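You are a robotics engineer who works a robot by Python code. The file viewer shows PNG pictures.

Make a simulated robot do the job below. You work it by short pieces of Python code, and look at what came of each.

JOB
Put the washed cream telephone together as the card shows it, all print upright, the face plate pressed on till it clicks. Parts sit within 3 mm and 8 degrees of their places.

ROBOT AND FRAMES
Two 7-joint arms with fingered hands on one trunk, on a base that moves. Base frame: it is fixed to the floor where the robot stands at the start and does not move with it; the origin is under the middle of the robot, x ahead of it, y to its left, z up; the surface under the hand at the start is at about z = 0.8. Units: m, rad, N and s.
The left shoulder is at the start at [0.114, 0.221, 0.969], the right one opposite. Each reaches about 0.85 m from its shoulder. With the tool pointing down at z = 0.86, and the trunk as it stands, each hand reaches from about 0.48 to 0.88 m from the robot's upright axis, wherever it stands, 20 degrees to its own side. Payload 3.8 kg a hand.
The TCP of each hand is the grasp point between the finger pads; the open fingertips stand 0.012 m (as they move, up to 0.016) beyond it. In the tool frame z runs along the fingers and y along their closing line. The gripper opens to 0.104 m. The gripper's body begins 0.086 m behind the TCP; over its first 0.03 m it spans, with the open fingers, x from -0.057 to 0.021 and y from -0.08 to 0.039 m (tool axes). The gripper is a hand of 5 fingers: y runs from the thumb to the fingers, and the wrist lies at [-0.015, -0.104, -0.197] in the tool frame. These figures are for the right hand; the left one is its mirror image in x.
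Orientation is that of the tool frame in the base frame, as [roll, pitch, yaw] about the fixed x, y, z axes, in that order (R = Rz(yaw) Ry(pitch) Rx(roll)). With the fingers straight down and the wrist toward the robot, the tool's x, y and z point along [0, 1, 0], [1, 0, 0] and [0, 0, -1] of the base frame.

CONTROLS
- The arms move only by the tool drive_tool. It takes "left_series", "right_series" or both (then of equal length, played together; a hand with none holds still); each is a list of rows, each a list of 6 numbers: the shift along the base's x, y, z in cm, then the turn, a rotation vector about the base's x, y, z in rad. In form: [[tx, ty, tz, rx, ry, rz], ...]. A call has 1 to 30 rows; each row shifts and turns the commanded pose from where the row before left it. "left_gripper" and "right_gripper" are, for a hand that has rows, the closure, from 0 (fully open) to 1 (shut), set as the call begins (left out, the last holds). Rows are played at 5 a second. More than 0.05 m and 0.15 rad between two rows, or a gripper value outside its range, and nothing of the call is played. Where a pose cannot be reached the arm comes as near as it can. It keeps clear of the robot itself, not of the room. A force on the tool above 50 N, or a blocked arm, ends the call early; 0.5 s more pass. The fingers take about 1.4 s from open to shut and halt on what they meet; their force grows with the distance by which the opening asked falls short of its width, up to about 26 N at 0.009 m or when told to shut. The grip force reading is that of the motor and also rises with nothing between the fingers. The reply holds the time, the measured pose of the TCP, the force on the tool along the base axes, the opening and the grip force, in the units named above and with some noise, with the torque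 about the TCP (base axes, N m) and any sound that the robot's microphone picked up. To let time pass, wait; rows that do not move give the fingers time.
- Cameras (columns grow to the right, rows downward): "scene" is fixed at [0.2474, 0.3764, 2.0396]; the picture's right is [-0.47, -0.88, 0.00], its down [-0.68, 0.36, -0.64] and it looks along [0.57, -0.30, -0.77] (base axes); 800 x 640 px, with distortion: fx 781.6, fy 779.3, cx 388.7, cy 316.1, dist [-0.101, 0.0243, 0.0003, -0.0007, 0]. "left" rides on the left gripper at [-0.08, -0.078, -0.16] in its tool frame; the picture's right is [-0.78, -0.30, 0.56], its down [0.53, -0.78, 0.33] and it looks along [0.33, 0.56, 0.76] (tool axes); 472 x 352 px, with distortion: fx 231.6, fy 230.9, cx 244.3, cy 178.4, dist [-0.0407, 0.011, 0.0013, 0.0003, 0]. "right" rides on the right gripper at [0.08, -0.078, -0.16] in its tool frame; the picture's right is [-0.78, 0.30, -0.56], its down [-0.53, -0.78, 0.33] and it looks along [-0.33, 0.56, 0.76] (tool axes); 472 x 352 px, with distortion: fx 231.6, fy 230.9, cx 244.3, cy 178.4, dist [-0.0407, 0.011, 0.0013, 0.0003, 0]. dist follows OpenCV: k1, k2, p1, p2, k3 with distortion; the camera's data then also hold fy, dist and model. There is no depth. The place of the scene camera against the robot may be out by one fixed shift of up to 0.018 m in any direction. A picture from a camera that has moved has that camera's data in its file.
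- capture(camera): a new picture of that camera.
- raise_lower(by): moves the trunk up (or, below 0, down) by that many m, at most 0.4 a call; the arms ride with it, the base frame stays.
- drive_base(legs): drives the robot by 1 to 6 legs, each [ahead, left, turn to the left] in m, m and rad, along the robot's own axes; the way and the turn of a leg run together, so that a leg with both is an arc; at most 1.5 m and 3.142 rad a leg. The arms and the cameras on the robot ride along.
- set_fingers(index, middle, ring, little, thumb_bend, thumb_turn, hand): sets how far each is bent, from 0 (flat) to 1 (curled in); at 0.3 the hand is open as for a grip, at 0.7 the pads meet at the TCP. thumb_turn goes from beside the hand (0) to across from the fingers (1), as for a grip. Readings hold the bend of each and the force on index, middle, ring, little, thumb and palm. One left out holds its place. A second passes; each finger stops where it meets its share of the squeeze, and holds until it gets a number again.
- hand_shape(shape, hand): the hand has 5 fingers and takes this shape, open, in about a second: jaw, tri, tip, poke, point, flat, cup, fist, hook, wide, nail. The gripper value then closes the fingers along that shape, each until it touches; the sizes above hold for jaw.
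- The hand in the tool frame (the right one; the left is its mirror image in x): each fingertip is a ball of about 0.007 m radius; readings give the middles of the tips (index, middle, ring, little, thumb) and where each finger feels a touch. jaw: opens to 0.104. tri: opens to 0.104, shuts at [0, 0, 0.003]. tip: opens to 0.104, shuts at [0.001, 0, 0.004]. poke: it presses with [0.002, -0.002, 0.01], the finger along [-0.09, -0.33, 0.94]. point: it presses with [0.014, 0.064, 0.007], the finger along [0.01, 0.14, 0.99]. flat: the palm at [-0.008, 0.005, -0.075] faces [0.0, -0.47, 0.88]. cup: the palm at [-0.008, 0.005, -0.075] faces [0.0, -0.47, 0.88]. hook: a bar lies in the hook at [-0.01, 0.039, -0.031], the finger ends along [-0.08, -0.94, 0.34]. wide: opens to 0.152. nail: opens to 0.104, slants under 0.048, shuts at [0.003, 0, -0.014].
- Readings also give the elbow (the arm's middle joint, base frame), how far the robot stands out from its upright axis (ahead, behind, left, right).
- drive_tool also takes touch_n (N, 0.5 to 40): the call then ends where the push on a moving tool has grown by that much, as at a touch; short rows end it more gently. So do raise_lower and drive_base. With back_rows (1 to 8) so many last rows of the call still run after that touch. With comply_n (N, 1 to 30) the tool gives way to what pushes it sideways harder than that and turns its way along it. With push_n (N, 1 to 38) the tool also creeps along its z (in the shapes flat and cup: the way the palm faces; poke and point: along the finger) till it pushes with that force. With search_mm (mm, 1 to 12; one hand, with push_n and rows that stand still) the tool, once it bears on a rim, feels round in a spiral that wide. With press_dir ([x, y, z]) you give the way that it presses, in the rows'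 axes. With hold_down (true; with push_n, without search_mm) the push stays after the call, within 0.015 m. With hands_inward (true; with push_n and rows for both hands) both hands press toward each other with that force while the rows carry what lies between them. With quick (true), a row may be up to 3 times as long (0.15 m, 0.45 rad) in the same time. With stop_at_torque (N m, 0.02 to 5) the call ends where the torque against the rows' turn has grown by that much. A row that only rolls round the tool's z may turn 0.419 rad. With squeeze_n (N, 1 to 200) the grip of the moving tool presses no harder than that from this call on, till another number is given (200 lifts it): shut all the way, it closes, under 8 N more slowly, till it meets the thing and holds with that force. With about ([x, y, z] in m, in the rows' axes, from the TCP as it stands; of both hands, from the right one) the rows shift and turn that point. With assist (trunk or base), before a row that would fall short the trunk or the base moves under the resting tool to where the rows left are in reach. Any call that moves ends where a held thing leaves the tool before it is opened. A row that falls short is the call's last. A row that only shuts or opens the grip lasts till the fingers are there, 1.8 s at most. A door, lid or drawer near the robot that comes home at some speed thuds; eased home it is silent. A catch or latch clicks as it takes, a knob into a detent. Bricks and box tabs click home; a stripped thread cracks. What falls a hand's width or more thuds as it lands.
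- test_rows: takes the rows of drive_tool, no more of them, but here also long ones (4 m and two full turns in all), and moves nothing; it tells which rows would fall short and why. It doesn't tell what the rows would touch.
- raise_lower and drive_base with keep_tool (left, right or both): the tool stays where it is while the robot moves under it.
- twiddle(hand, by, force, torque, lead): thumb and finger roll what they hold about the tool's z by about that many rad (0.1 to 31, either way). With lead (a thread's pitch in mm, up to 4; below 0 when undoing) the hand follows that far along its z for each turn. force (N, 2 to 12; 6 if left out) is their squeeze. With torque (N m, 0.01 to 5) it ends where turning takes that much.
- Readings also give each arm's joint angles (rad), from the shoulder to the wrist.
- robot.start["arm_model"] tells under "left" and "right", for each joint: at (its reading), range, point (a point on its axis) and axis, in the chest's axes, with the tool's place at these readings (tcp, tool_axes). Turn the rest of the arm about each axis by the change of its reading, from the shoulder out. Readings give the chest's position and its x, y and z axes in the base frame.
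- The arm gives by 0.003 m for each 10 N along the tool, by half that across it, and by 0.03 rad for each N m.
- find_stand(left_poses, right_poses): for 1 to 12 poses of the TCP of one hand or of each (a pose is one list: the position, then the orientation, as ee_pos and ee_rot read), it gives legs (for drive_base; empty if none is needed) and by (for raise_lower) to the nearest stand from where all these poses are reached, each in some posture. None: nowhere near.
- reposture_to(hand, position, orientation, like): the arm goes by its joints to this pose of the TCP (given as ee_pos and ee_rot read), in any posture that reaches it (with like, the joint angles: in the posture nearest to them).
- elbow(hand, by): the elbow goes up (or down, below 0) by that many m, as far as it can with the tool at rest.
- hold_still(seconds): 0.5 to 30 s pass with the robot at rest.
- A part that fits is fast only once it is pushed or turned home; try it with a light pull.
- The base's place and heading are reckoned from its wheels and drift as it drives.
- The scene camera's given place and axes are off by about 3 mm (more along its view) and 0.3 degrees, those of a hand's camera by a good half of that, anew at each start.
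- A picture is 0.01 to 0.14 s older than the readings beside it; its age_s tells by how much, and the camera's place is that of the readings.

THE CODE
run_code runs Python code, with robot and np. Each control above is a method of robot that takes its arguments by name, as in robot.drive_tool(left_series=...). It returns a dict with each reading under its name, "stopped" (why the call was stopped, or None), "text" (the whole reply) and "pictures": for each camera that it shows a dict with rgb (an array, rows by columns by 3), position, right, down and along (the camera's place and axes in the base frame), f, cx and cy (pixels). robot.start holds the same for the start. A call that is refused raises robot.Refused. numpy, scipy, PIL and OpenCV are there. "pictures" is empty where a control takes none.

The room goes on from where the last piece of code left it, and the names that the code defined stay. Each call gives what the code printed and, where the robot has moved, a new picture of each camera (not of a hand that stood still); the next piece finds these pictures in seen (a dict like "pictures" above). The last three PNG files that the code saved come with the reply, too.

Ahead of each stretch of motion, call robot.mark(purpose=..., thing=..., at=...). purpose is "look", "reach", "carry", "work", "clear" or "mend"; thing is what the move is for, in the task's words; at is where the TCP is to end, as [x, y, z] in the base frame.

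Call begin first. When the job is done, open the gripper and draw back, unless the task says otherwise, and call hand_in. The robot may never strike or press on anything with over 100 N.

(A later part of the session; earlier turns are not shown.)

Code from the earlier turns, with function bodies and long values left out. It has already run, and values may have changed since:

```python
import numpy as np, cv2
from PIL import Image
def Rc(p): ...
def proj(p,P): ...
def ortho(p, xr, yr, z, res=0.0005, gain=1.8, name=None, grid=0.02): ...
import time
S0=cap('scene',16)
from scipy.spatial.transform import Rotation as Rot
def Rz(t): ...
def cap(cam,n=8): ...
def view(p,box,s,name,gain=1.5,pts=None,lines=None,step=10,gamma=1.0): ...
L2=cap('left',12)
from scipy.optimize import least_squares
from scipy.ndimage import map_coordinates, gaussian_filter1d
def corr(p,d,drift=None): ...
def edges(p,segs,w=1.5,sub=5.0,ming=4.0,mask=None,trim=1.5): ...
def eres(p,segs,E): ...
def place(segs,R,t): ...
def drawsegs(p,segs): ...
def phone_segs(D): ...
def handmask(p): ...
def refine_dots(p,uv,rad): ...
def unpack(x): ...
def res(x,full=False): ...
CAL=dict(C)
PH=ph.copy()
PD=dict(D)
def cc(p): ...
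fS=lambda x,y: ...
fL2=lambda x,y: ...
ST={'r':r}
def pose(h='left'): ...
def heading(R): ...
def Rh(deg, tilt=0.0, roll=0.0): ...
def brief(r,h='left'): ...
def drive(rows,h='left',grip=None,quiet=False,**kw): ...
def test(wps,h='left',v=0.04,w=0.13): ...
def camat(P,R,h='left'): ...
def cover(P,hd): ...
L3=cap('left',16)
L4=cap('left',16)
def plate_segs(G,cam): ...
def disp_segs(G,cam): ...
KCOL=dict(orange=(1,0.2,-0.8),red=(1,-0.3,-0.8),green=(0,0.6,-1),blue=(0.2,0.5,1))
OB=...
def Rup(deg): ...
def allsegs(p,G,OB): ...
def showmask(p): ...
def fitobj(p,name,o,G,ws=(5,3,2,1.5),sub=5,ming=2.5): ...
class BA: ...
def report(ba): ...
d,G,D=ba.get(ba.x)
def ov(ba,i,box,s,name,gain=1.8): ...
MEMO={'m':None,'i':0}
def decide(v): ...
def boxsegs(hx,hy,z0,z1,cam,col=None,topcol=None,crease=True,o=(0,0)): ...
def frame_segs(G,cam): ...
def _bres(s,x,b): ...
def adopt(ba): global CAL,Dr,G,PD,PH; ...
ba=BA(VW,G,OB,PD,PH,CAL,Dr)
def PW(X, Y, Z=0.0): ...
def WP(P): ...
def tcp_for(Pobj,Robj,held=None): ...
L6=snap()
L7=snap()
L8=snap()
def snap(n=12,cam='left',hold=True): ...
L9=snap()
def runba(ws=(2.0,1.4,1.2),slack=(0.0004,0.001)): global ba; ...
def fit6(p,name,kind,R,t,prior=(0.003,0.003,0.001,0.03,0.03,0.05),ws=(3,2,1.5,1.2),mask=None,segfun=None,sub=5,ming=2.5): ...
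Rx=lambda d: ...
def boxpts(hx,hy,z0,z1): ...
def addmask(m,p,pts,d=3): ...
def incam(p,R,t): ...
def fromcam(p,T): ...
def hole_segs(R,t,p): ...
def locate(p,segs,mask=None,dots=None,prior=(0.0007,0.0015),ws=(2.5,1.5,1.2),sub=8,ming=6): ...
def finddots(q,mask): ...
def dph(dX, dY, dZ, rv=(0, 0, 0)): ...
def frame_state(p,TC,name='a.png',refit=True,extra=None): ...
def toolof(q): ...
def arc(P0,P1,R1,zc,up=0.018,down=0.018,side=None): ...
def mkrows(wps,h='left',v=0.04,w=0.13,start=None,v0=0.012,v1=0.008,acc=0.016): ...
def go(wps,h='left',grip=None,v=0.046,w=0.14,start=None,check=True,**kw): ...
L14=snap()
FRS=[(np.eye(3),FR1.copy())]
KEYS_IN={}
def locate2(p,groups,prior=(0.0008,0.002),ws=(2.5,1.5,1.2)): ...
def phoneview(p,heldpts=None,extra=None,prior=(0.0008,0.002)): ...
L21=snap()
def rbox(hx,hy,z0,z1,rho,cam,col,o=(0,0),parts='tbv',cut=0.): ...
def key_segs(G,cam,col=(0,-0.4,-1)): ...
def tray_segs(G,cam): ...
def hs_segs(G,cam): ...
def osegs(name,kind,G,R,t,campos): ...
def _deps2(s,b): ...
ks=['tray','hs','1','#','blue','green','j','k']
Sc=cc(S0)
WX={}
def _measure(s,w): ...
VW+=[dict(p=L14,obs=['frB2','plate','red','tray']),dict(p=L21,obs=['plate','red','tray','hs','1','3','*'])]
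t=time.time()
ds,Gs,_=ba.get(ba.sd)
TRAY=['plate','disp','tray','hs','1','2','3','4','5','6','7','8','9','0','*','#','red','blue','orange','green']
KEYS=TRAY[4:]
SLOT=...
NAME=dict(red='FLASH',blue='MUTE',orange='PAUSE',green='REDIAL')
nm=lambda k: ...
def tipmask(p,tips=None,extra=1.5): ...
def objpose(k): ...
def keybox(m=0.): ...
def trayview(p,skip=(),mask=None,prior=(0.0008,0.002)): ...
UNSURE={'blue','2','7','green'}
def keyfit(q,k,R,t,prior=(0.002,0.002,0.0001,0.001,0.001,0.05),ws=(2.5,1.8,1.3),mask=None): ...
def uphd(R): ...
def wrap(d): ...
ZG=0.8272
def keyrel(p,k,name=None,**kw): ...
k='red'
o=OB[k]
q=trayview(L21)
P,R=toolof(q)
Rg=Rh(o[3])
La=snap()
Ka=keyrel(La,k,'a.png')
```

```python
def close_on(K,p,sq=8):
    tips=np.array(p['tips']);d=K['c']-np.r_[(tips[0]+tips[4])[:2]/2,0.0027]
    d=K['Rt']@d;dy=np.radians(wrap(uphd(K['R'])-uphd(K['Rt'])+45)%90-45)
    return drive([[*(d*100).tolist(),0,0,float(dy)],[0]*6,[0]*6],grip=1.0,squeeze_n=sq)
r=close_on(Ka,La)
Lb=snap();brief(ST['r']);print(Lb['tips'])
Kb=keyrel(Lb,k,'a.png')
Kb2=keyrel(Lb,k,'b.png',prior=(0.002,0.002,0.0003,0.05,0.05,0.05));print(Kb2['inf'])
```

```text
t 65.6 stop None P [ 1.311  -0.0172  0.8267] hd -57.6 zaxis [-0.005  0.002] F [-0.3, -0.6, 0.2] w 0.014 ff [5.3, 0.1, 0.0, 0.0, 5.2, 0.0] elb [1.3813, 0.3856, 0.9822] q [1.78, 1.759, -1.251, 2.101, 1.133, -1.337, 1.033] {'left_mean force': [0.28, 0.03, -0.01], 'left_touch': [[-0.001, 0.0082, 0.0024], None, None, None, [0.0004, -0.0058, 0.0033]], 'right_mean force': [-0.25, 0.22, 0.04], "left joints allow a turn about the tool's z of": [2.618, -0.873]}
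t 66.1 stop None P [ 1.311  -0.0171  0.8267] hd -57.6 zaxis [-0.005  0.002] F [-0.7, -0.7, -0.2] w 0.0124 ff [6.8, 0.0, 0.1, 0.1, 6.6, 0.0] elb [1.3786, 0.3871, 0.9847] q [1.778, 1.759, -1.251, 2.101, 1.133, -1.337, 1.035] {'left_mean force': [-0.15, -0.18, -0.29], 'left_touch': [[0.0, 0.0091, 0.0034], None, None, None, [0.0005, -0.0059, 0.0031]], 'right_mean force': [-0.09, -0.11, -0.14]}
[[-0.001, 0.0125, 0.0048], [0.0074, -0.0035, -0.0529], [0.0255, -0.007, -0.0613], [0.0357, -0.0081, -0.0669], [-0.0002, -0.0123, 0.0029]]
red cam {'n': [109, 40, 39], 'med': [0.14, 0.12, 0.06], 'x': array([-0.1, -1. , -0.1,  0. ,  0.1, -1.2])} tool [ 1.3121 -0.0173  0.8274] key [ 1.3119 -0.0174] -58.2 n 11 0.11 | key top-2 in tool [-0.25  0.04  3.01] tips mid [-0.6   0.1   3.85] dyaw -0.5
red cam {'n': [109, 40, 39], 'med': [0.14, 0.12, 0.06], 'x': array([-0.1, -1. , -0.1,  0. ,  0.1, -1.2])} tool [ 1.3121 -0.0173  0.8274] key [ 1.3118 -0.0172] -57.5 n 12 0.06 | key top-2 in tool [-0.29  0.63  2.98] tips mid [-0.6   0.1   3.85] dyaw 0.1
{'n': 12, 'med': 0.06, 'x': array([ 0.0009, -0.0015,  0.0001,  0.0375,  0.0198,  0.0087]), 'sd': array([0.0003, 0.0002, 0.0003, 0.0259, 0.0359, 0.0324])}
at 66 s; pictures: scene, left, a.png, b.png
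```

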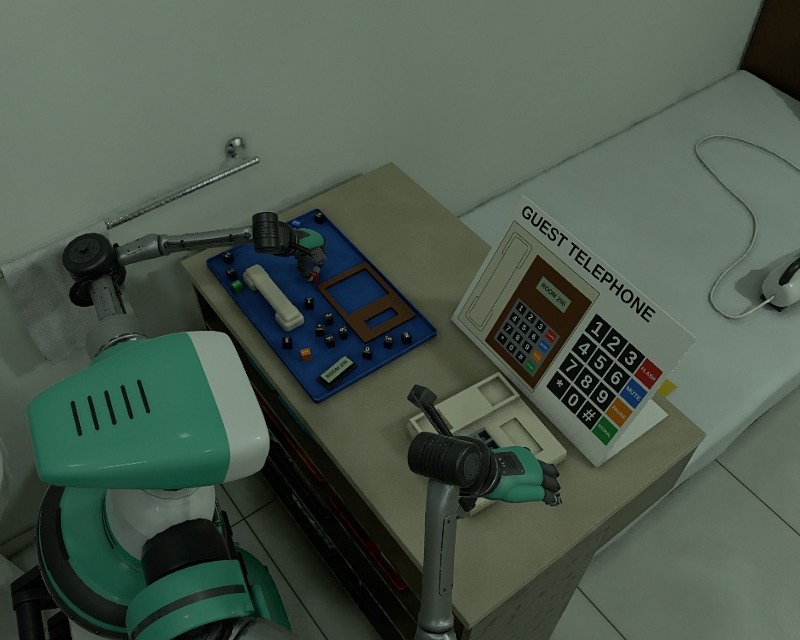

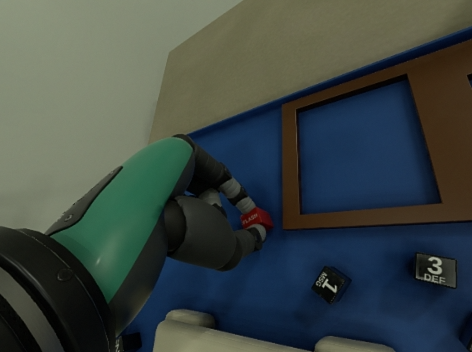

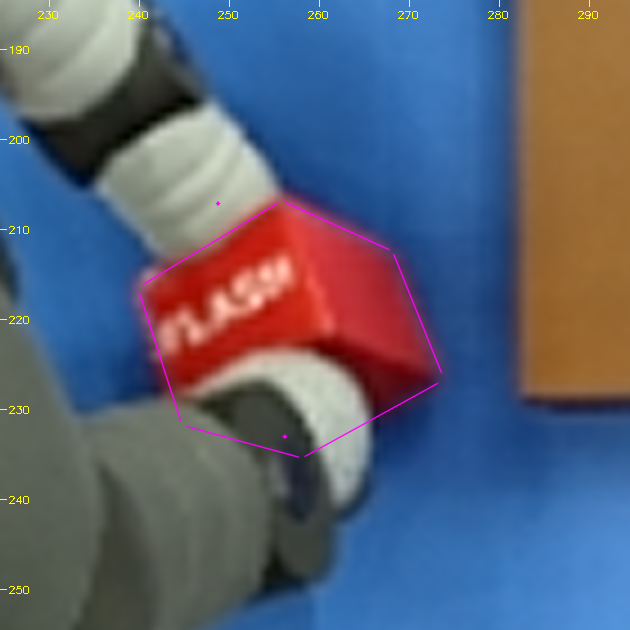

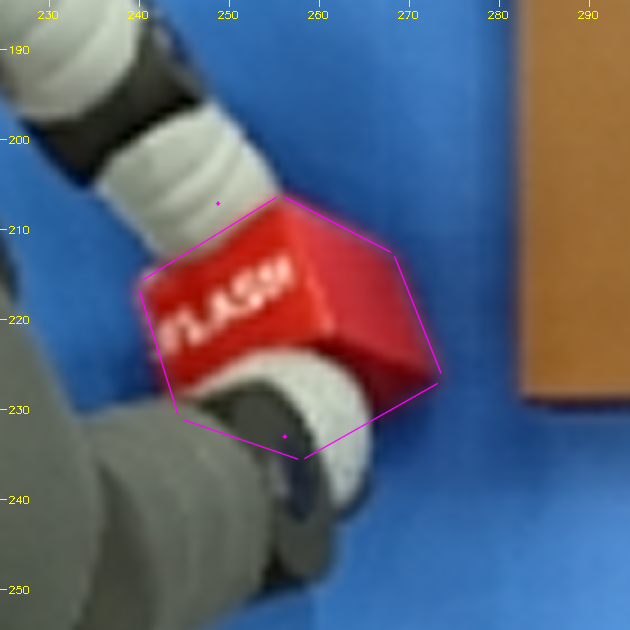

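```python
def lum(p):
    if 'L' not in p: p['L']=cv2.GaussianBlur((p['rgb']@np.array([.3,.59,.11])).astype(np.float32),(0,0),0.6)
    return p['L']
def samp(p,uv): return map_coordinates(lum(p),[uv[:,1],uv[:,0]],order=3,mode='nearest',prefilter=False) 
def maketex(q,R,t):
    X,Y=np.meshgrid(np.arange(-7.2,7.3,0.6),np.arange(-6,6.1,0.6));pts=np.c_[X.ravel()/1000,Y.ravel()/1000,np.full(X.size,G['kh'])]
    uv=proj(q,pts@R.T+t);ok=q['mask'][uv[:,1].round().astype(int),uv[:,0].round().astype(int)]==0
    return pts[ok],samp(q,uv[ok])
def thumbmask(p,d=1):
    m=np.zeros((352,472),np.uint8);tips=np.array(p['tips']);q=corr(camat(np.zeros(3),np.eye(3)),CAL['left']);an=np.linspace(0,6.3,16)
    def circ(P,rad): return proj(q,P)+(rad*231/np.linalg.norm(P-q['position'])+d)*np.c_[np.cos(an),np.sin(an)]
    cv2.fillPoly(m,[cv2.convexHull(np.round(np.vstack([circ(tips[4],0.0074),circ(tips[4]+[0,-0.009,-0.016],0.008),circ(tips[4]+[0,-0.016,-0.04],0.010)])).astype(np.int32))],1)
    return m
def keyfit2(q,k,R,t,tex,prior,col=None,ws=(2.0,1.5,1.2),esig=0.3,parts='tbv',emask=None,ming=2.0):
    """6-dof about the grip point; prior=(x,y,z,rx,ry,rz) in the key's axes"""
    g=np.array([0,0,G['kh']-0.003]);pr=np.array(prior);x=np.zeros(6)
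    def PR(x): Rn=R@Rot.from_rotvec(x[3:]).as_matrix();return Rn,t+R@(g+x[:3])-Rn@g
    tm=thumbmask(q);uv=proj(q,tex[0]@R.T+t);ok=tm[uv[:,1].round().astype(int),uv[:,0].round().astype(int)]==0
    tp=tex[0][ok];tv=tex[1][ok];Bm=np.c_[np.ones(len(tp)),tp[:,:2]*100];Pm=np.eye(len(tp))-Bm@np.linalg.pinv(Bm)
    tv=Pm@tv;tv/=np.linalg.norm(tv)
    def tres(x):
        Rn,tn=PR(x);v=Pm@samp(q,proj(q,tp@Rn.T+tn));return (v/np.linalg.norm(v)-tv)*14
    best=min((np.sum(tres(np.r_[a_,b_,0,0,0,0])**2),a_,b_) for a_ in np.arange(-3,3.1,.5)/1000 for b_ in np.arange(-3,3.1,.5)/1000);x[:2]=best[1:]
    for w in ws:
        Ri,ti=PR(x);s0=place(rbox(G['ka'],G['kb'],0,G['kh'],0.0008,Ri.T@(q['position']-ti),col or KCOL.get(k,(0,-0.4,-1)),parts=parts),Ri,ti)
        E=edges(q,s0,w=w,sub=2.2,ming=ming,mask=q['mask'] if emask is None else emask,trim=1.2) if parts else [];loc=place(s0,Ri.T,-Ri.T@ti);wt=np.ones(len(E))
        for it in range(2):
            so=least_squares(lambda x:np.r_[wt*eres(q,place(loc,*PR(x)),E)/esig,tres(x),x/pr],x,x_scale=pr);x=so.x
            e=eres(q,place(loc,*PR(x)),E);wt=1/np.sqrt(1+(e/0.35)**2)
    return PR(x)+(dict(n=len(E),med=round(float(np.median(np.abs(e))),2) if len(E) else None,ncc=round(1-np.sum((tres(x)/14)**2)/2,3),d=(x[:3]*1000).round(2),rot=np.degrees(x[3:]).round(1)),)
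def keyview(q,k,R,t,name=None,extra=[],gain=2.5,box=(225,185,295,255)):
    cam=R.T@(q['position']-t)
    return view(q,box,9,name,gain,lines=drawsegs(q,place(key_segs(G,cam),R,t)+extra),gamma=0.8)
TEX=maketex(Ka['q'],Ka['R'],Ka['t'])
qb=Kb['q'];Rk,tk,inf=keyfit2(qb,k,Ka['R'],Ka['t'],TEX,(0.002,0.002,0.0003,0.05,0.04,0.04));print(inf)
keyview(qb,k,Rk,tk,'a.png')
P,R=toolof(qb);HELD=(R.T@(tk-P),R.T@Rk);TC=incam(qb,Rk,tk);print(HELD[0]*1000)
def holepos(k):
    c,rw=SLOT[k];Rf,tf=FRS[0 if rw<2 else 1];return tf+Rf@np.array([(c-1.5)*24,11 if rw%2==0 else -11,0]),Rf
hp,Rf=holepos(k);Pt,Rt=tcp_for(PW(hp[0],hp[1],12.5+4),Rz(PH[3])@Rf);print(hp,Pt,uphd(Rt),Rt[:,2])
robot.mark(purpose='carry',thing=nm(k),at=[float(v) for v in Pt-[0,0,0.014]]);TRAY.remove(k)
r=go(arc(P,Pt,Rt,0.888,up=0.025,down=0.010),start=(P,R))
Lc=snap();brief(ST['r']);print(Lc['tips'])
def hover(p,k,TC,name='b.png',prior=(0.0005,0.0005,0.0003,0.015,0.02,0.015),parts=''):
    q=phoneview(p,keybox(0.0005)@TC[0].T+TC[1]);R0_,t0=fromcam(q,TC)
    R,t,inf=keyfit2(q,k,R0_,t0,TEX,prior,parts=parts,ws=(1.5,));hp,Rf=holepos(k);Rp=Rz(PH[3])@Rf
    e=WP(t)-hp;rv=np.degrees(Rot.from_matrix(Rp.T@R).as_rotvec())
    print('cam',q['inf'],'\n key in hand',inf,'\n bottom off hole',e.round(2),'tilt',rv.round(1),'(as held',(WP(t0)-hp).round(2),')')
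    im=keyview(q,k,R,t,name,extra=sum([hole_segs(Rz(PH[3])@Rf,PW(*tf),q) for Rf,tf in FRS],[]))
    return dict(q=q,R=R,t=t,e=e,rv=rv,im=im,inf=inf)
H=hover(Lc,k,TC)
view(Lc,(190,140,380,330),6,'c.png',1.5,lines=drawsegs(H['q'],place(phone_segs(PD),Rz(PH[3]),PH[:3])+sum([hole_segs(Rz(PH[3])@Rf,PW(*tf),H['q']) for Rf,tf in FRS],[])))
```

```text
{'n': 13, 'med': 0.06, 'ncc': np.float64(0.979), 'd': array([-0.13,  2.33,  0.07]), 'rot': array([-2.5, -0.4, -0.2])}
[-0.2128 -0.1889 22.8114]
[35.6067 34.3843  0.    ] [ 0.7323 -0.129   0.8656] -85.3384400545998 [ 0.0076 -0.0405 -0.9992]
t 70.9 stop None P [ 0.7349 -0.129   0.8656] hd -85.1 zaxis [ 0.007 -0.041] F [-0.4, -0.5, -0.1] w 0.0125 ff [6.4, 0.0, 0.0, 0.1, 6.4, 0.0] elb [1.0409, 0.0962, 0.9926] q [2.002, 0.026, -1.368, 1.25, 0.88, -1.625, 1.299] {'left_touch': [[-0.0004, 0.0093, 0.0041], None, None, None, [0.0003, -0.0058, 0.0031]], "left joints allow a turn about the tool's z of": [1.92, -0.698]}
t 71.4 stop None P [ 0.7335 -0.1279  0.8652] hd -85.1 zaxis [ 0.009 -0.041] F [0.2, 0.9, 0.2] w 0.0125 ff [6.4, 0.0, 0.0, 0.1, 6.3, 0.0] elb [1.0399, 0.0981, 0.9902] q [2.002, 0.024, -1.368, 1.246, 0.88, -1.625, 1.297] {'left_mean force': [0.32, -0.19, -0.09], 'left_touch': [[0.0, 0.0083, 0.0038], None, None, None, [-0.0003, -0.0063, 0.003]], 'right_mean force': [-0.44, 0.05, -0.14]}
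[[-0.001, 0.0125, 0.0048], [0.0073, -0.0017, -0.0579], [0.0251, -0.0041, -0.066], [0.037, -0.0061, -0.0706], [-0.0002, -0.0123, 0.0029]]
cam {'n': [69, 114], 'med': [0.3, 0.09], 'x': array([-1.1,  0.1,  0.3, -0.8, -4. ,  0.3])} 
 key in hand {'n': 0, 'med': None, 'ncc': np.float64(0.968), 'd': array([ 0.21,  0.13, -0.05]), 'rot': array([-0.1, -0.4,  0.4])} 
 bottom off hole [-1.8   0.26 17.74] tilt [-0.1 -0.5  0.4] (as held [-2.14  0.17 17.79] )
at 71 s; pictures: scene, left, a.png, b.png, c.png
```

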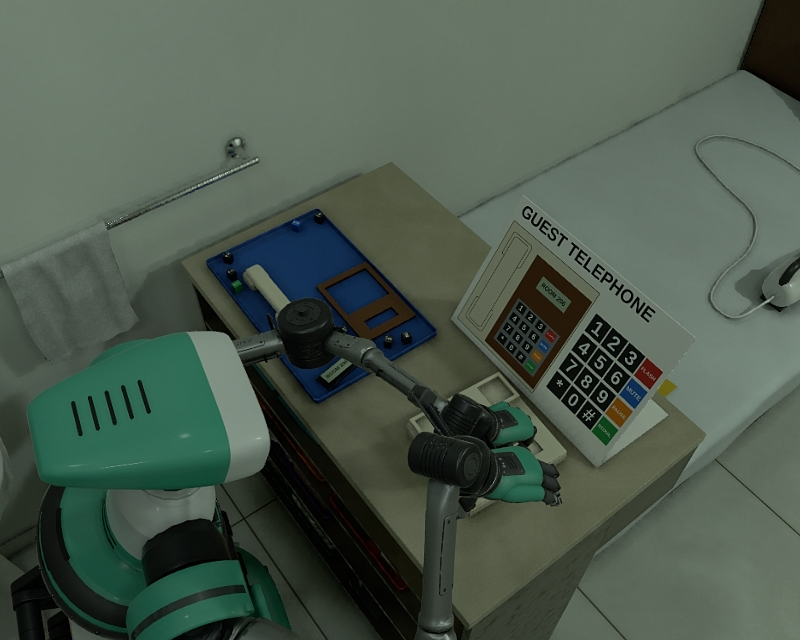

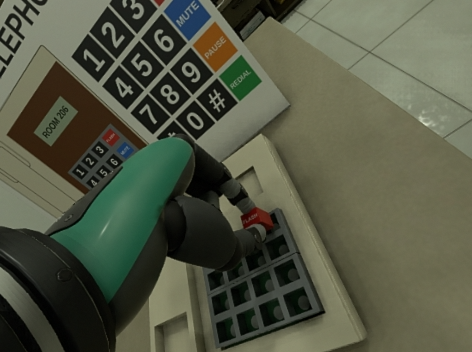

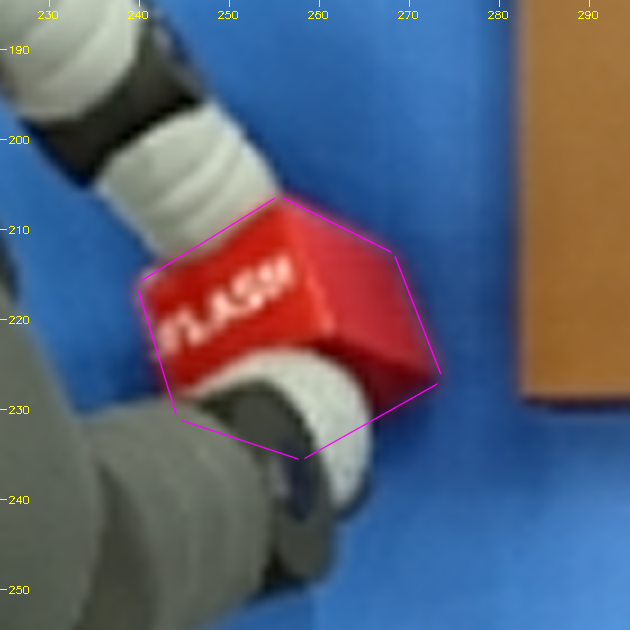

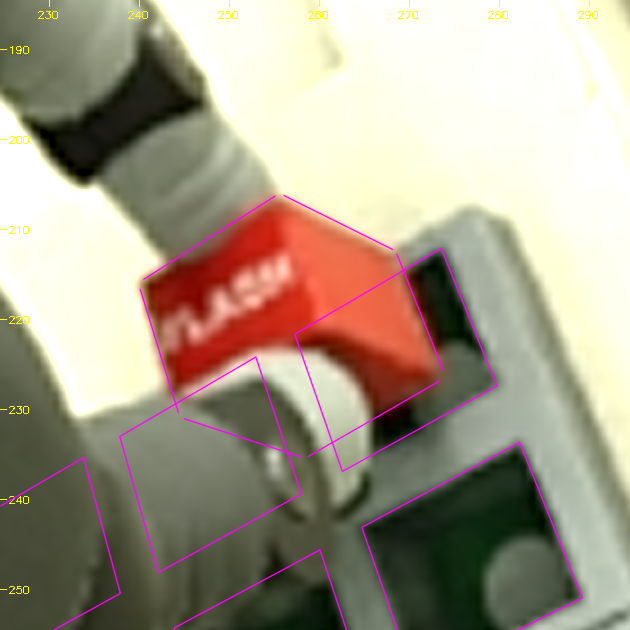

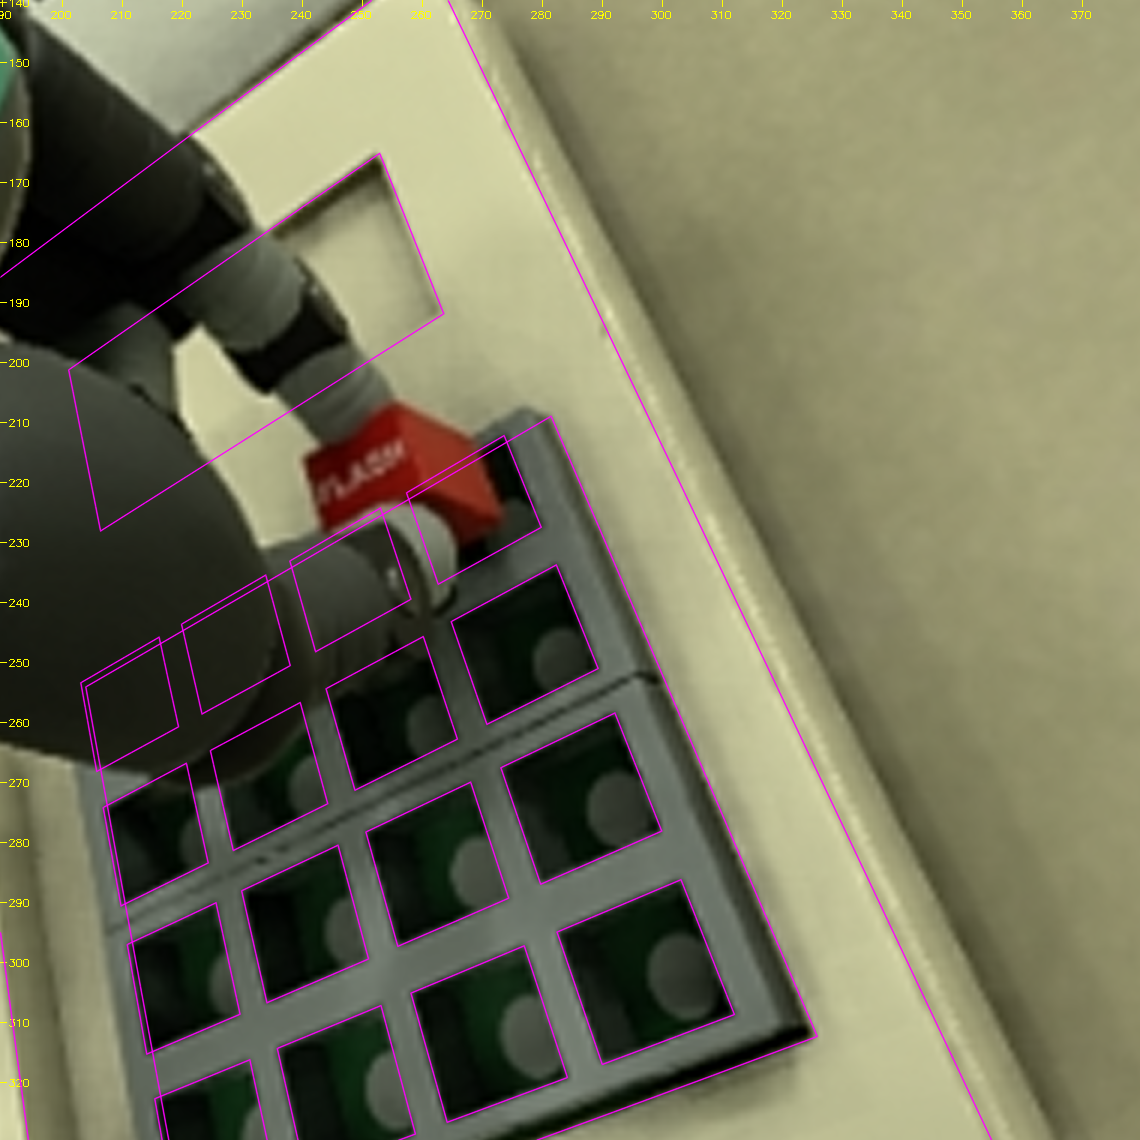

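```python
def phoneview(p,heldpts=None,extra=None,prior=(0.0008,0.002)):
    q=cc(p);m=p['mask'].copy();Rp=Rz(PH[3])
    if heldpts is not None: m=addmask(m,q,heldpts@Rc(q)+q['position'])
    if extra is not None: m=extra(q,m)
    for k,c in KEYS_IN.items(): m=addmask(m,q,boxpts(G['ka'],G['kb'],G['fh'],G['kh'])@Rp.T+PW(c[0],c[1],0),2)
    m2=m.copy();hs=[]
    for Rf,tf in FRS:
        m2=addmask(m2,q,boxpts(G['fa'],G['fb'],0.0075,G['fh'])@(Rp@Rf).T+PW(*tf),2);hs+=hole_segs(Rp@Rf,PW(*tf),q)
    sg=place(phone_segs(PD),Rp,PH[:3])
    q=locate2(q,[(sg[4:16],m2,8,6,0.4),(sg[16:],m2,16,6,1.0),(hs,m,5,2.5,0.25)],prior);q['m1']=m;return q
H=hover(Lc,k,TC,None)
def corr_row(H,dz,lat=1.,rot=1.):
    e=H['e'];rv=-H['rv']*rot
    # turn about the key's bottom: the TCP lies 23 mm above it
    s=np.cross(np.radians(rv),[0,0,23.])
    return dph(-e[0]*lat+s[0],-e[1]*lat+s[1],dz,rv)
r=drive([corr_row(H,-1.5,rot=0.7),dph(0,0,14.0-H['e'][2]+1.5)])
Lc=snap();brief(ST['r']);H=hover(Lc,k,TC)
```

```text
cam {'n': [14, 21, 114], 'med': [0.33, 0.57, 0.09], 'x': array([-0.6,  0.3,  0.6, -0.9, -1.1,  0.5])} 
 key in hand {'n': 0, 'med': None, 'ncc': np.float64(0.968), 'd': array([ 0.21,  0.13, -0.05]), 'rot': array([-0.1, -0.4,  0.4])} 
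 bottom off hole [-2.08  0.33 17.48] tilt [-0.  -0.4  0.5] (as held [-2.41  0.24 17.53] )
t 72.0 stop None P [ 0.7314 -0.13    0.8637] hd -85.3 zaxis [ 0.015 -0.046] F [0.0, -0.7, 0.7] w 0.0125 ff [6.3, 0.0, 0.0, 0.0, 6.4, 0.0] elb [1.0371, 0.0982, 0.9912] q [2.002, 0.01, -1.374, 1.234, 0.873, -1.625, 1.297] {'left_touch': [[0.0006, 0.0087, 0.0042], None, None, None, [-0.0005, -0.006, 0.0028]], "left joints allow a turn about the tool's z of": [1.92, -0.698]}
t 72.5 stop None P [ 0.7314 -0.13    0.8637] hd -85.3 zaxis [ 0.015 -0.046] F [-0.3, -0.2, 0.5] w 0.0125 ff [6.4, 0.0, 0.1, 0.0, 6.5, 0.0] elb [1.0371, 0.0982, 0.9912] q [2.002, 0.012, -1.374, 1.234, 0.873, -1.623, 1.297] {'left_mean force': [-0.16, 0.0, 0.22], 'left_touch': [[0.0002, 0.0086, 0.0041], None, None, None, [0.0009, -0.0059, 0.0036]], 'right_mean force': [0.31, 0.26, -0.26]}
cam {'n': [15, 20, 112], 'med': [0.41, 0.57, 0.08], 'x': array([-1.7,  0.1,  1.3, -1.2, -0.5,  1.3])} 
 key in hand {'n': 0, 'med': None, 'ncc': np.float64(0.968), 'd': array([ 0.21,  0.12, -0.05]), 'rot': array([-0.3, -0.5,  0.4])} 
 bottom off hole [ 0.47  0.28 15.13] tilt [ 0.  -0.   0.5] (as held [ 0.11  0.26 15.18] )
at 73 s; pictures: scene, b.png
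```

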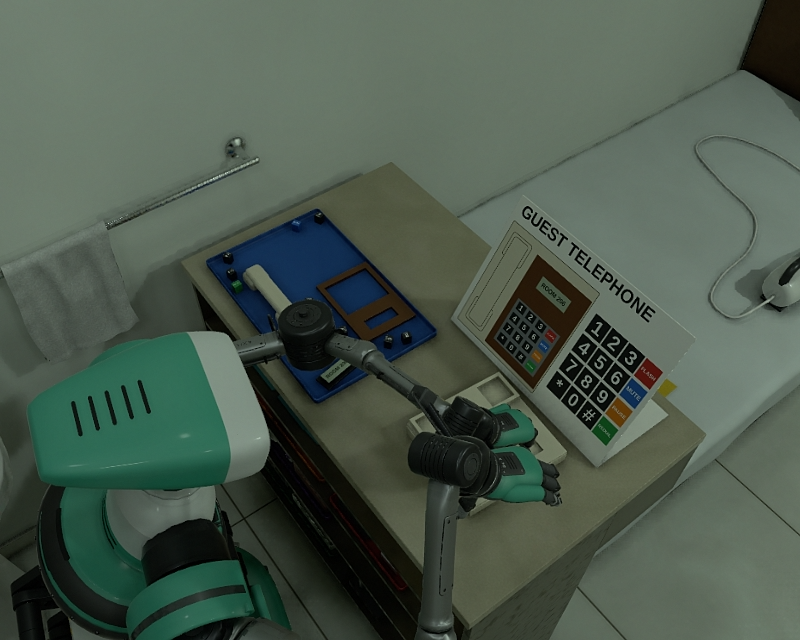

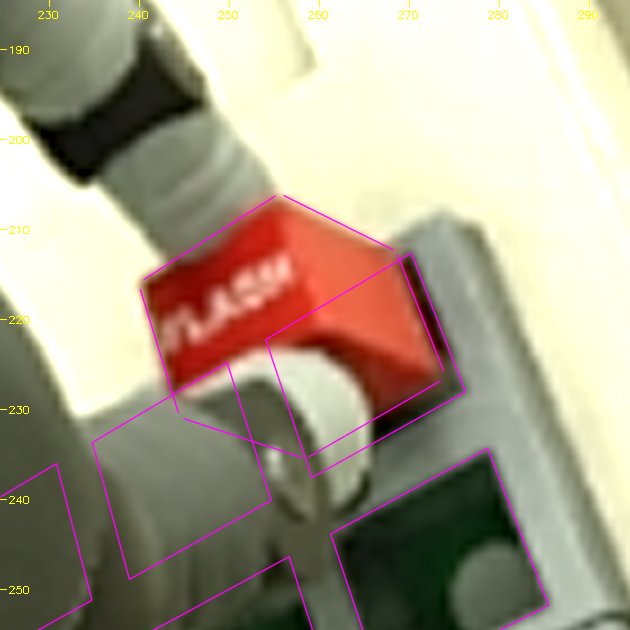

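```python
r=drive([dph(-0.3,-0.3,-1.2)]+[dph(0,0,-1.2)]*3+[dph(0,0,-1.6)]*4+[dph(0,0,-1.0)],touch_n=2.0)
Ld=snap();brief(ST['r']);H2=hover(Ld,k,incam(H['q'],H['R'],H['t']),prior=(0.001,0.001,0.001,0.05,0.08,0.05))
```

```text
t 74.7 stop None P [ 0.7314 -0.1293  0.8497] hd -85.3 zaxis [ 0.015 -0.046] F [0.2, 0.0, 0.4] w 0.014 ff [6.9, 0.0, 0.0, 0.0, 6.9, 0.0] elb [1.0395, 0.0964, 0.9846] q [1.977, 0.017, -1.386, 1.246, 0.857, -1.611, 1.309] {'left_touch': [[-0.0006, 0.0088, 0.0033], None, None, None, [0.0001, -0.0072, 0.0033]], "left joints allow a turn about the tool's z of": [1.92, -0.698]}
t 75.2 stop None P [ 0.7313 -0.1292  0.8498] hd -85.3 zaxis [ 0.015 -0.046] F [0.4, -0.8, 0.2] w 0.014 ff [6.9, 0.0, 0.0, 0.0, 6.8, 0.0] elb [1.0395, 0.0964, 0.9846] q [1.979, 0.017, -1.386, 1.246, 0.857, -1.611, 1.309] {'left_mean force': [-0.13, 0.21, -0.38], 'left_touch': [[-0.001, 0.0081, 0.0027], None, None, None, [-0.0006, -0.0062, 0.0032]], 'right_mean force': [-0.3, 0.17, 0.13]}
cam {'n': [14, 20, 104], 'med': [0.45, 0.64, 0.08], 'x': array([-0.9, -0.4,  1.1,  1.8,  1.5,  3. ])} 
 key in hand {'n': 0, 'med': None, 'ncc': np.float64(0.982), 'd': array([-0.28, -0.69, -0.24]), 'rot': array([ 0.4,  0.1, -0.4])} 
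 bottom off hole [-0.15  0.39  1.47] tilt [0.4 0.1 0.3] (as held [0.17 0.94 1.71] )
at 75 s; pictures: scene, left, b.png
```

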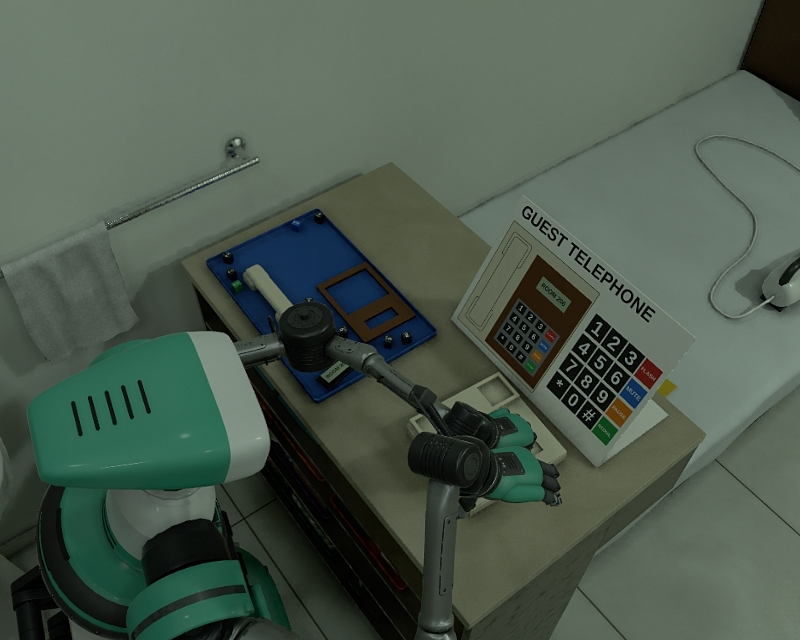

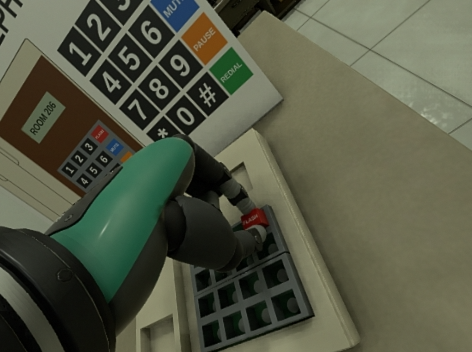

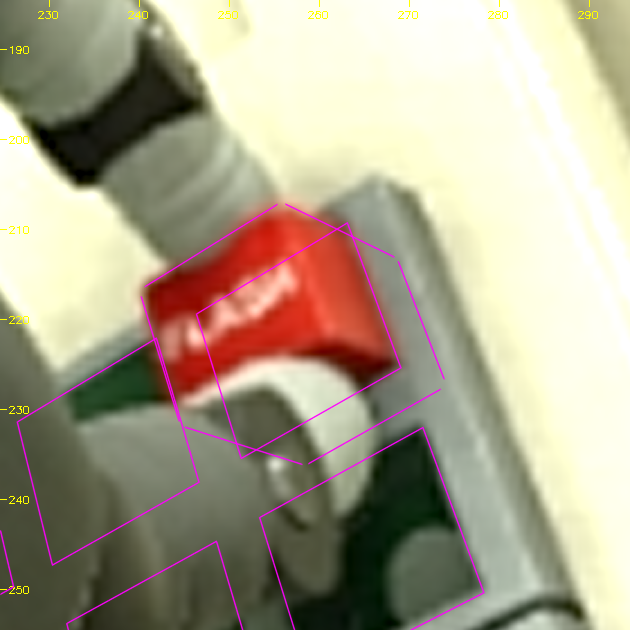

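```python
robot.mark(purpose='clear',thing=nm(k),at=[float(v) for v in pose()[0]+[0,0,0.03]])
r=drive([dph(0,0,0.5)],grip=0.77)
def seated(p,k,name='a.png'):
    hp,Rf=holepos(k);Rp=Rz(PH[3])@Rf
    q=phoneview(p,extra=lambda q,m:addmask(m,q,boxpts(G['ka']+.001,G['kb']+.001,G['fh'],G['kh']+0.004)@Rp.T+PW(*hp),2))
    R,t,inf=keyfit2(q,k,Rp,PW(*hp),TEX,(0.0004,0.0004,0.005,0.01,0.01,0.02),parts='',ws=(1.5,))
    e=WP(t)-hp;print('seat: cam',q['inf'],'ncc',inf['ncc'],'off',e.round(2))
    im=keyview(q,k,R,t,name,extra=sum([hole_segs(Rz(PH[3])@Rf,PW(*tf),q) for Rf,tf in FRS],[]));return dict(q=q,e=e,im=im,inf=inf)
Le=snap();brief(ST['r']);S_=seated(Le,k);KEYS_IN[k]=holepos(k)[0]
ims=[ortho(trayview(p,['red']),(1.42,1.48),(0.095,0.155),0.8264,res=0.00012,gain=2.5,grid=0.01) for p in (L21,La)]
Image.fromarray(np.hstack(ims)).save('b.png')
Sn=cap('scene',24);Sn['set']=2
a1=ortho(cc(S0),(1.33,1.48),(0.10,0.16),0.8264,res=0.00015,gain=2.2,grid=0.01);Image.fromarray(a1).save('c.png')
```

```text
t 76.7 stop None P [ 0.7315 -0.1294  0.8513] hd -85.3 zaxis [ 0.015 -0.046] F [-0.7, -0.8, 0.0] w 0.0258 ff [0.0, 0.0, 0.0, 0.0, 0.0, 0.0] elb [1.0404, 0.0957, 0.9828] q [1.979, 0.019, -1.384, 1.25, 0.857, -1.614, 1.311] {"left joints allow a turn about the tool's z of": [1.92, -0.698]}
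t 77.2 stop None P [ 0.7315 -0.1294  0.8513] hd -85.3 zaxis [ 0.015 -0.046] F [0.2, 1.2, -0.8] w 0.0264 ff [0.0, 0.0, 0.0, 0.0, 0.0, 0.0] elb [1.0404, 0.0957, 0.9828] q [1.979, 0.019, -1.384, 1.25, 0.857, -1.614, 1.311] {'left_mean force': [0.13, -0.18, -0.14], 'right_mean force': [0.28, 0.06, -0.19]}
seat: cam {'n': [13, 20, 101], 'med': [0.41, 0.61, 0.07], 'x': array([-0.3,  0.9,  0.9,  2.6,  0.8,  3.7])} ncc 0.983 off [-0.38 -0.37 -0.21]
at 77 s; pictures: scene, left, a.png, b.png, c.png
```

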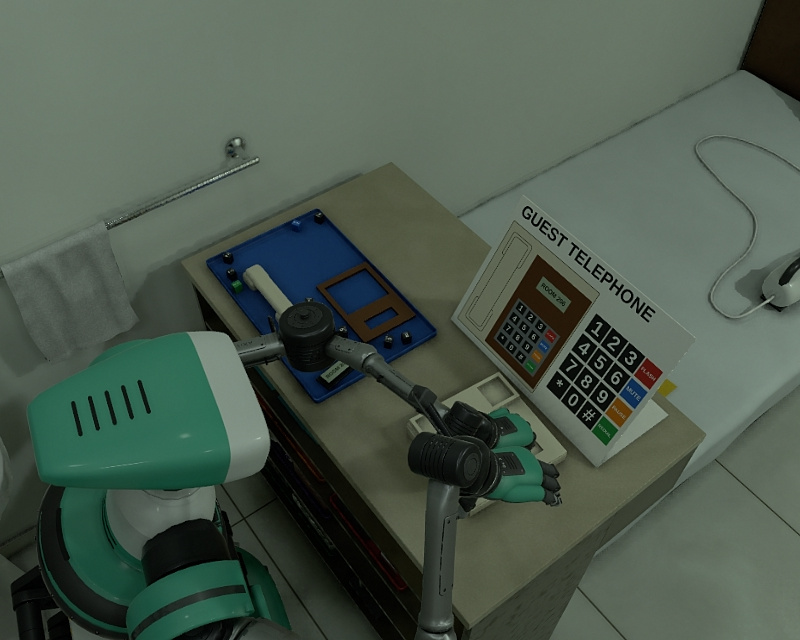

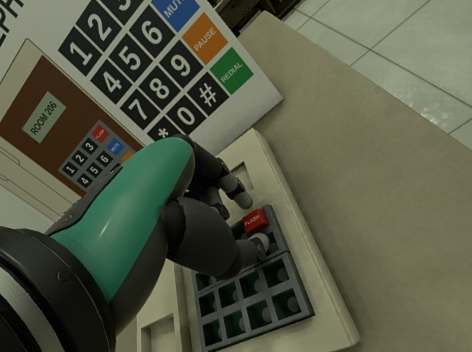

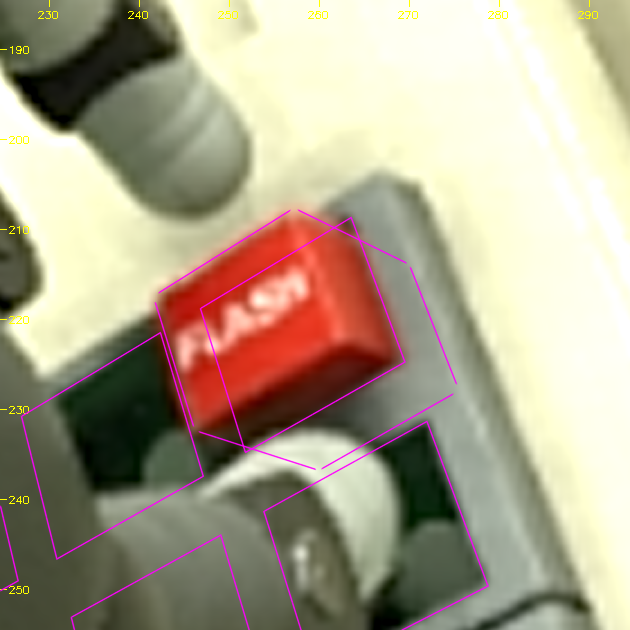

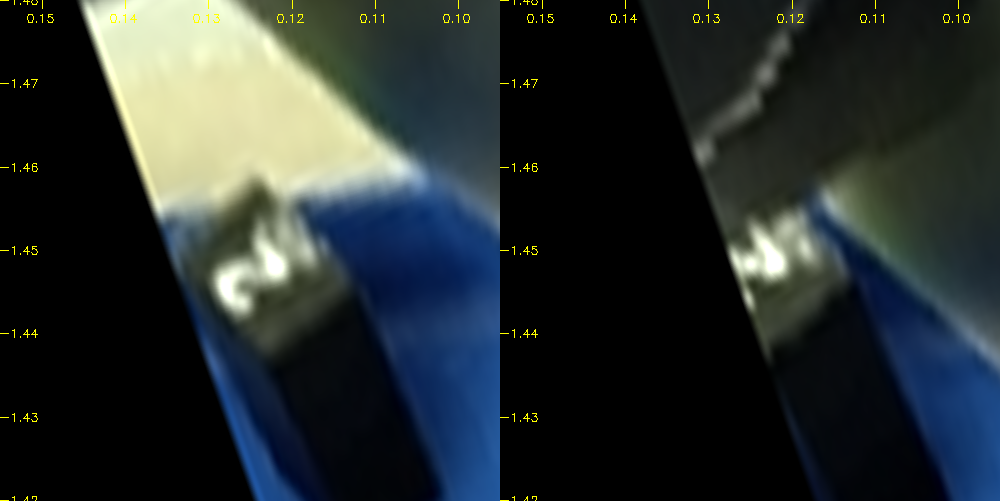

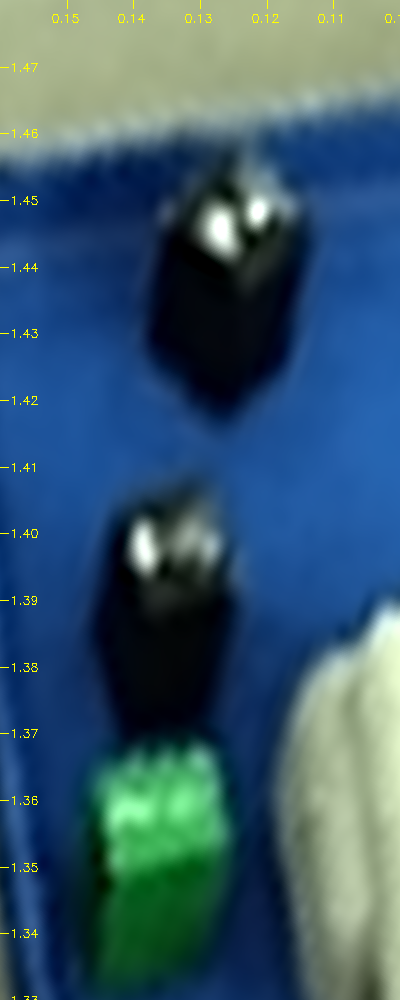

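```python
OB['2'][3]=130.;OB['7'][3]=92.;OB['2'][1:3]=[1.4485,0.1235]
HUP=np.degrees(PH[3])+90
def chest(): return np.array(ST['r']['chest position']),np.array(ST['r']['chest axes']).T
def testpath(poses,h='left'):
    P,R=pose(h);rows=[]
    for Pn,hd,Rn in poses:
        rows.append((Pn,hd,Rn))
    out=[];cur=(P,uphd(R),R)
    for Pn,hd,Rn in poses:
        n=max(1,int(np.ceil(abs(hd-cur[1])/45)),int(np.ceil(np.linalg.norm(np.array(Pn)-cur[0])/0.3)))
        for i in range(1,n+1):
            Pi=cur[0]+(np.array(Pn)-cur[0])*i/n;Ri=Rn if i==n else Rh(cur[1]+(hd-cur[1])*i/n)
            out.append([float(v) for v in np.r_[(Pi-P)*100,Rot.from_matrix(Ri@R.T).as_rotvec()]]);P,R=Pi,Ri
        cur=(np.array(Pn),hd,Rn)
    return robot.test_rows(**{h+'_series':out})['text'].split('\nleft fingertips')[0],len(out)
def trykey(k,up,hp_,roll=0):
    o=OB[k];hk=hp_-(HUP-up);hk=(hk+240)%360-240;hp,_=holepos(k);Pp=PW(hp[0],hp[1],24);P=pose()[0]
    z=lambda P,zz:np.array([P[0],P[1],zz]);Rk=Rh(hk,0,roll);Rp=Rh(hp_,0,roll)
    t,n=testpath([(z(P,0.885),uphd(pose()[1]),pose()[1]),(z(o[1:3],0.885),hk,Rk),(z(o[1:3],0.827),hk,Rk),(z(o[1:3],0.885),hk,Rk),(z(Pp,0.885),hp_,Rp),(Pp,hp_,Rp)])
    print(k,'pick %.0f place %.0f roll %d rows %d:'%(hk,hp_,roll,n),t[:330].replace('\n',' | '))
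t=time.time()
for k in KEYS:
    if k=='red': continue
    for up in ([OB[k][3]] if k!='green' else [4,184]):
        for hp_ in (HUP,HUP-90):
            hk=(hp_-(HUP-up)+240)%360-240
            if -215<hk<50: trykey(k,up,hp_)
print(time.time()-t)
```

```text
1 pick -207 place -86 roll 0 rows 10: every row is in reach
2 pick 40 place -176 roll 0 rows 12: left hand would fall short: row 3, 4, 5, 6, 7, 8 (row 3: joint 1, 6 at its end (1 is at the shoulder); short by 0.022 m and 0.07 rad; another posture of the arm reaches the last pose; with assist the robot looks for a place from which the rows are in reach)
3 pick -95 place -86 roll 0 rows 8: every row is in reach
3 pick -185 place -176 roll 0 rows 9: every row is in reach
4 pick -3 place -176 roll 0 rows 10: every row is in reach
5 pick -207 place -86 roll 0 rows 10: every row is in reach
6 pick -133 place -86 roll 0 rows 8: every row is in reach
7 pick 2 place -176 roll 0 rows 11: left hand would fall short: row 4, 5, 6, 7 (row 4: joint 1, 6 at its end (1 is at the shoulder); short by 0.223 m and 0.471 rad; another posture of the arm reaches the last pose; with assist the robot looks for a place from which the rows are in reach)
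8 pick -188 place -86 roll 0 rows 10: every row is in reach
9 pick -9 place -176 roll 0 rows 10: every row is in reach
0 pick -41 place -86 roll 0 rows 8: every row is in reach
0 pick -131 place -176 roll 0 rows 8: every row is in reach
* pick -24 place -86 roll 0 rows 8: every row is in reach
* pick -114 place -176 roll 0 rows 8: every row is in reach
# pick -60 place -86 roll 0 rows 10: every row is in reach
# pick -150 place -176 roll 0 rows 10: left hand would fall short: row 4, 5, 6, 7 (row 4: the arm is stretched; short by 0.056 m and 0.087 rad; another posture of the arm reaches the last pose; with assist the robot looks for a place from which the rows are in reach)
blue pick -50 place -86 roll 0 rows 10: every row is in reach
blue pick -140 place -176 roll 0 rows 10: every row is in reach
orange pick -189 place -86 roll 0 rows 10: every row is in reach
green pick 4 place -86 roll 0 rows 10: left hand would fall short: row 4, 5, 6, 7 (row 4: joint 1, 6 at its end (1 is at the shoulder); short by 0.201 m and 0.471 rad; another posture of the arm reaches the last pose; with assist the robot looks for a place from which the rows are in reach)
green pick -86 place -176 roll 0 rows 10: every row is in reach
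green pick -176 place -86 roll 0 rows 10: every row is in reach
6.029469966888428
at 77 s; pictures: scene
```

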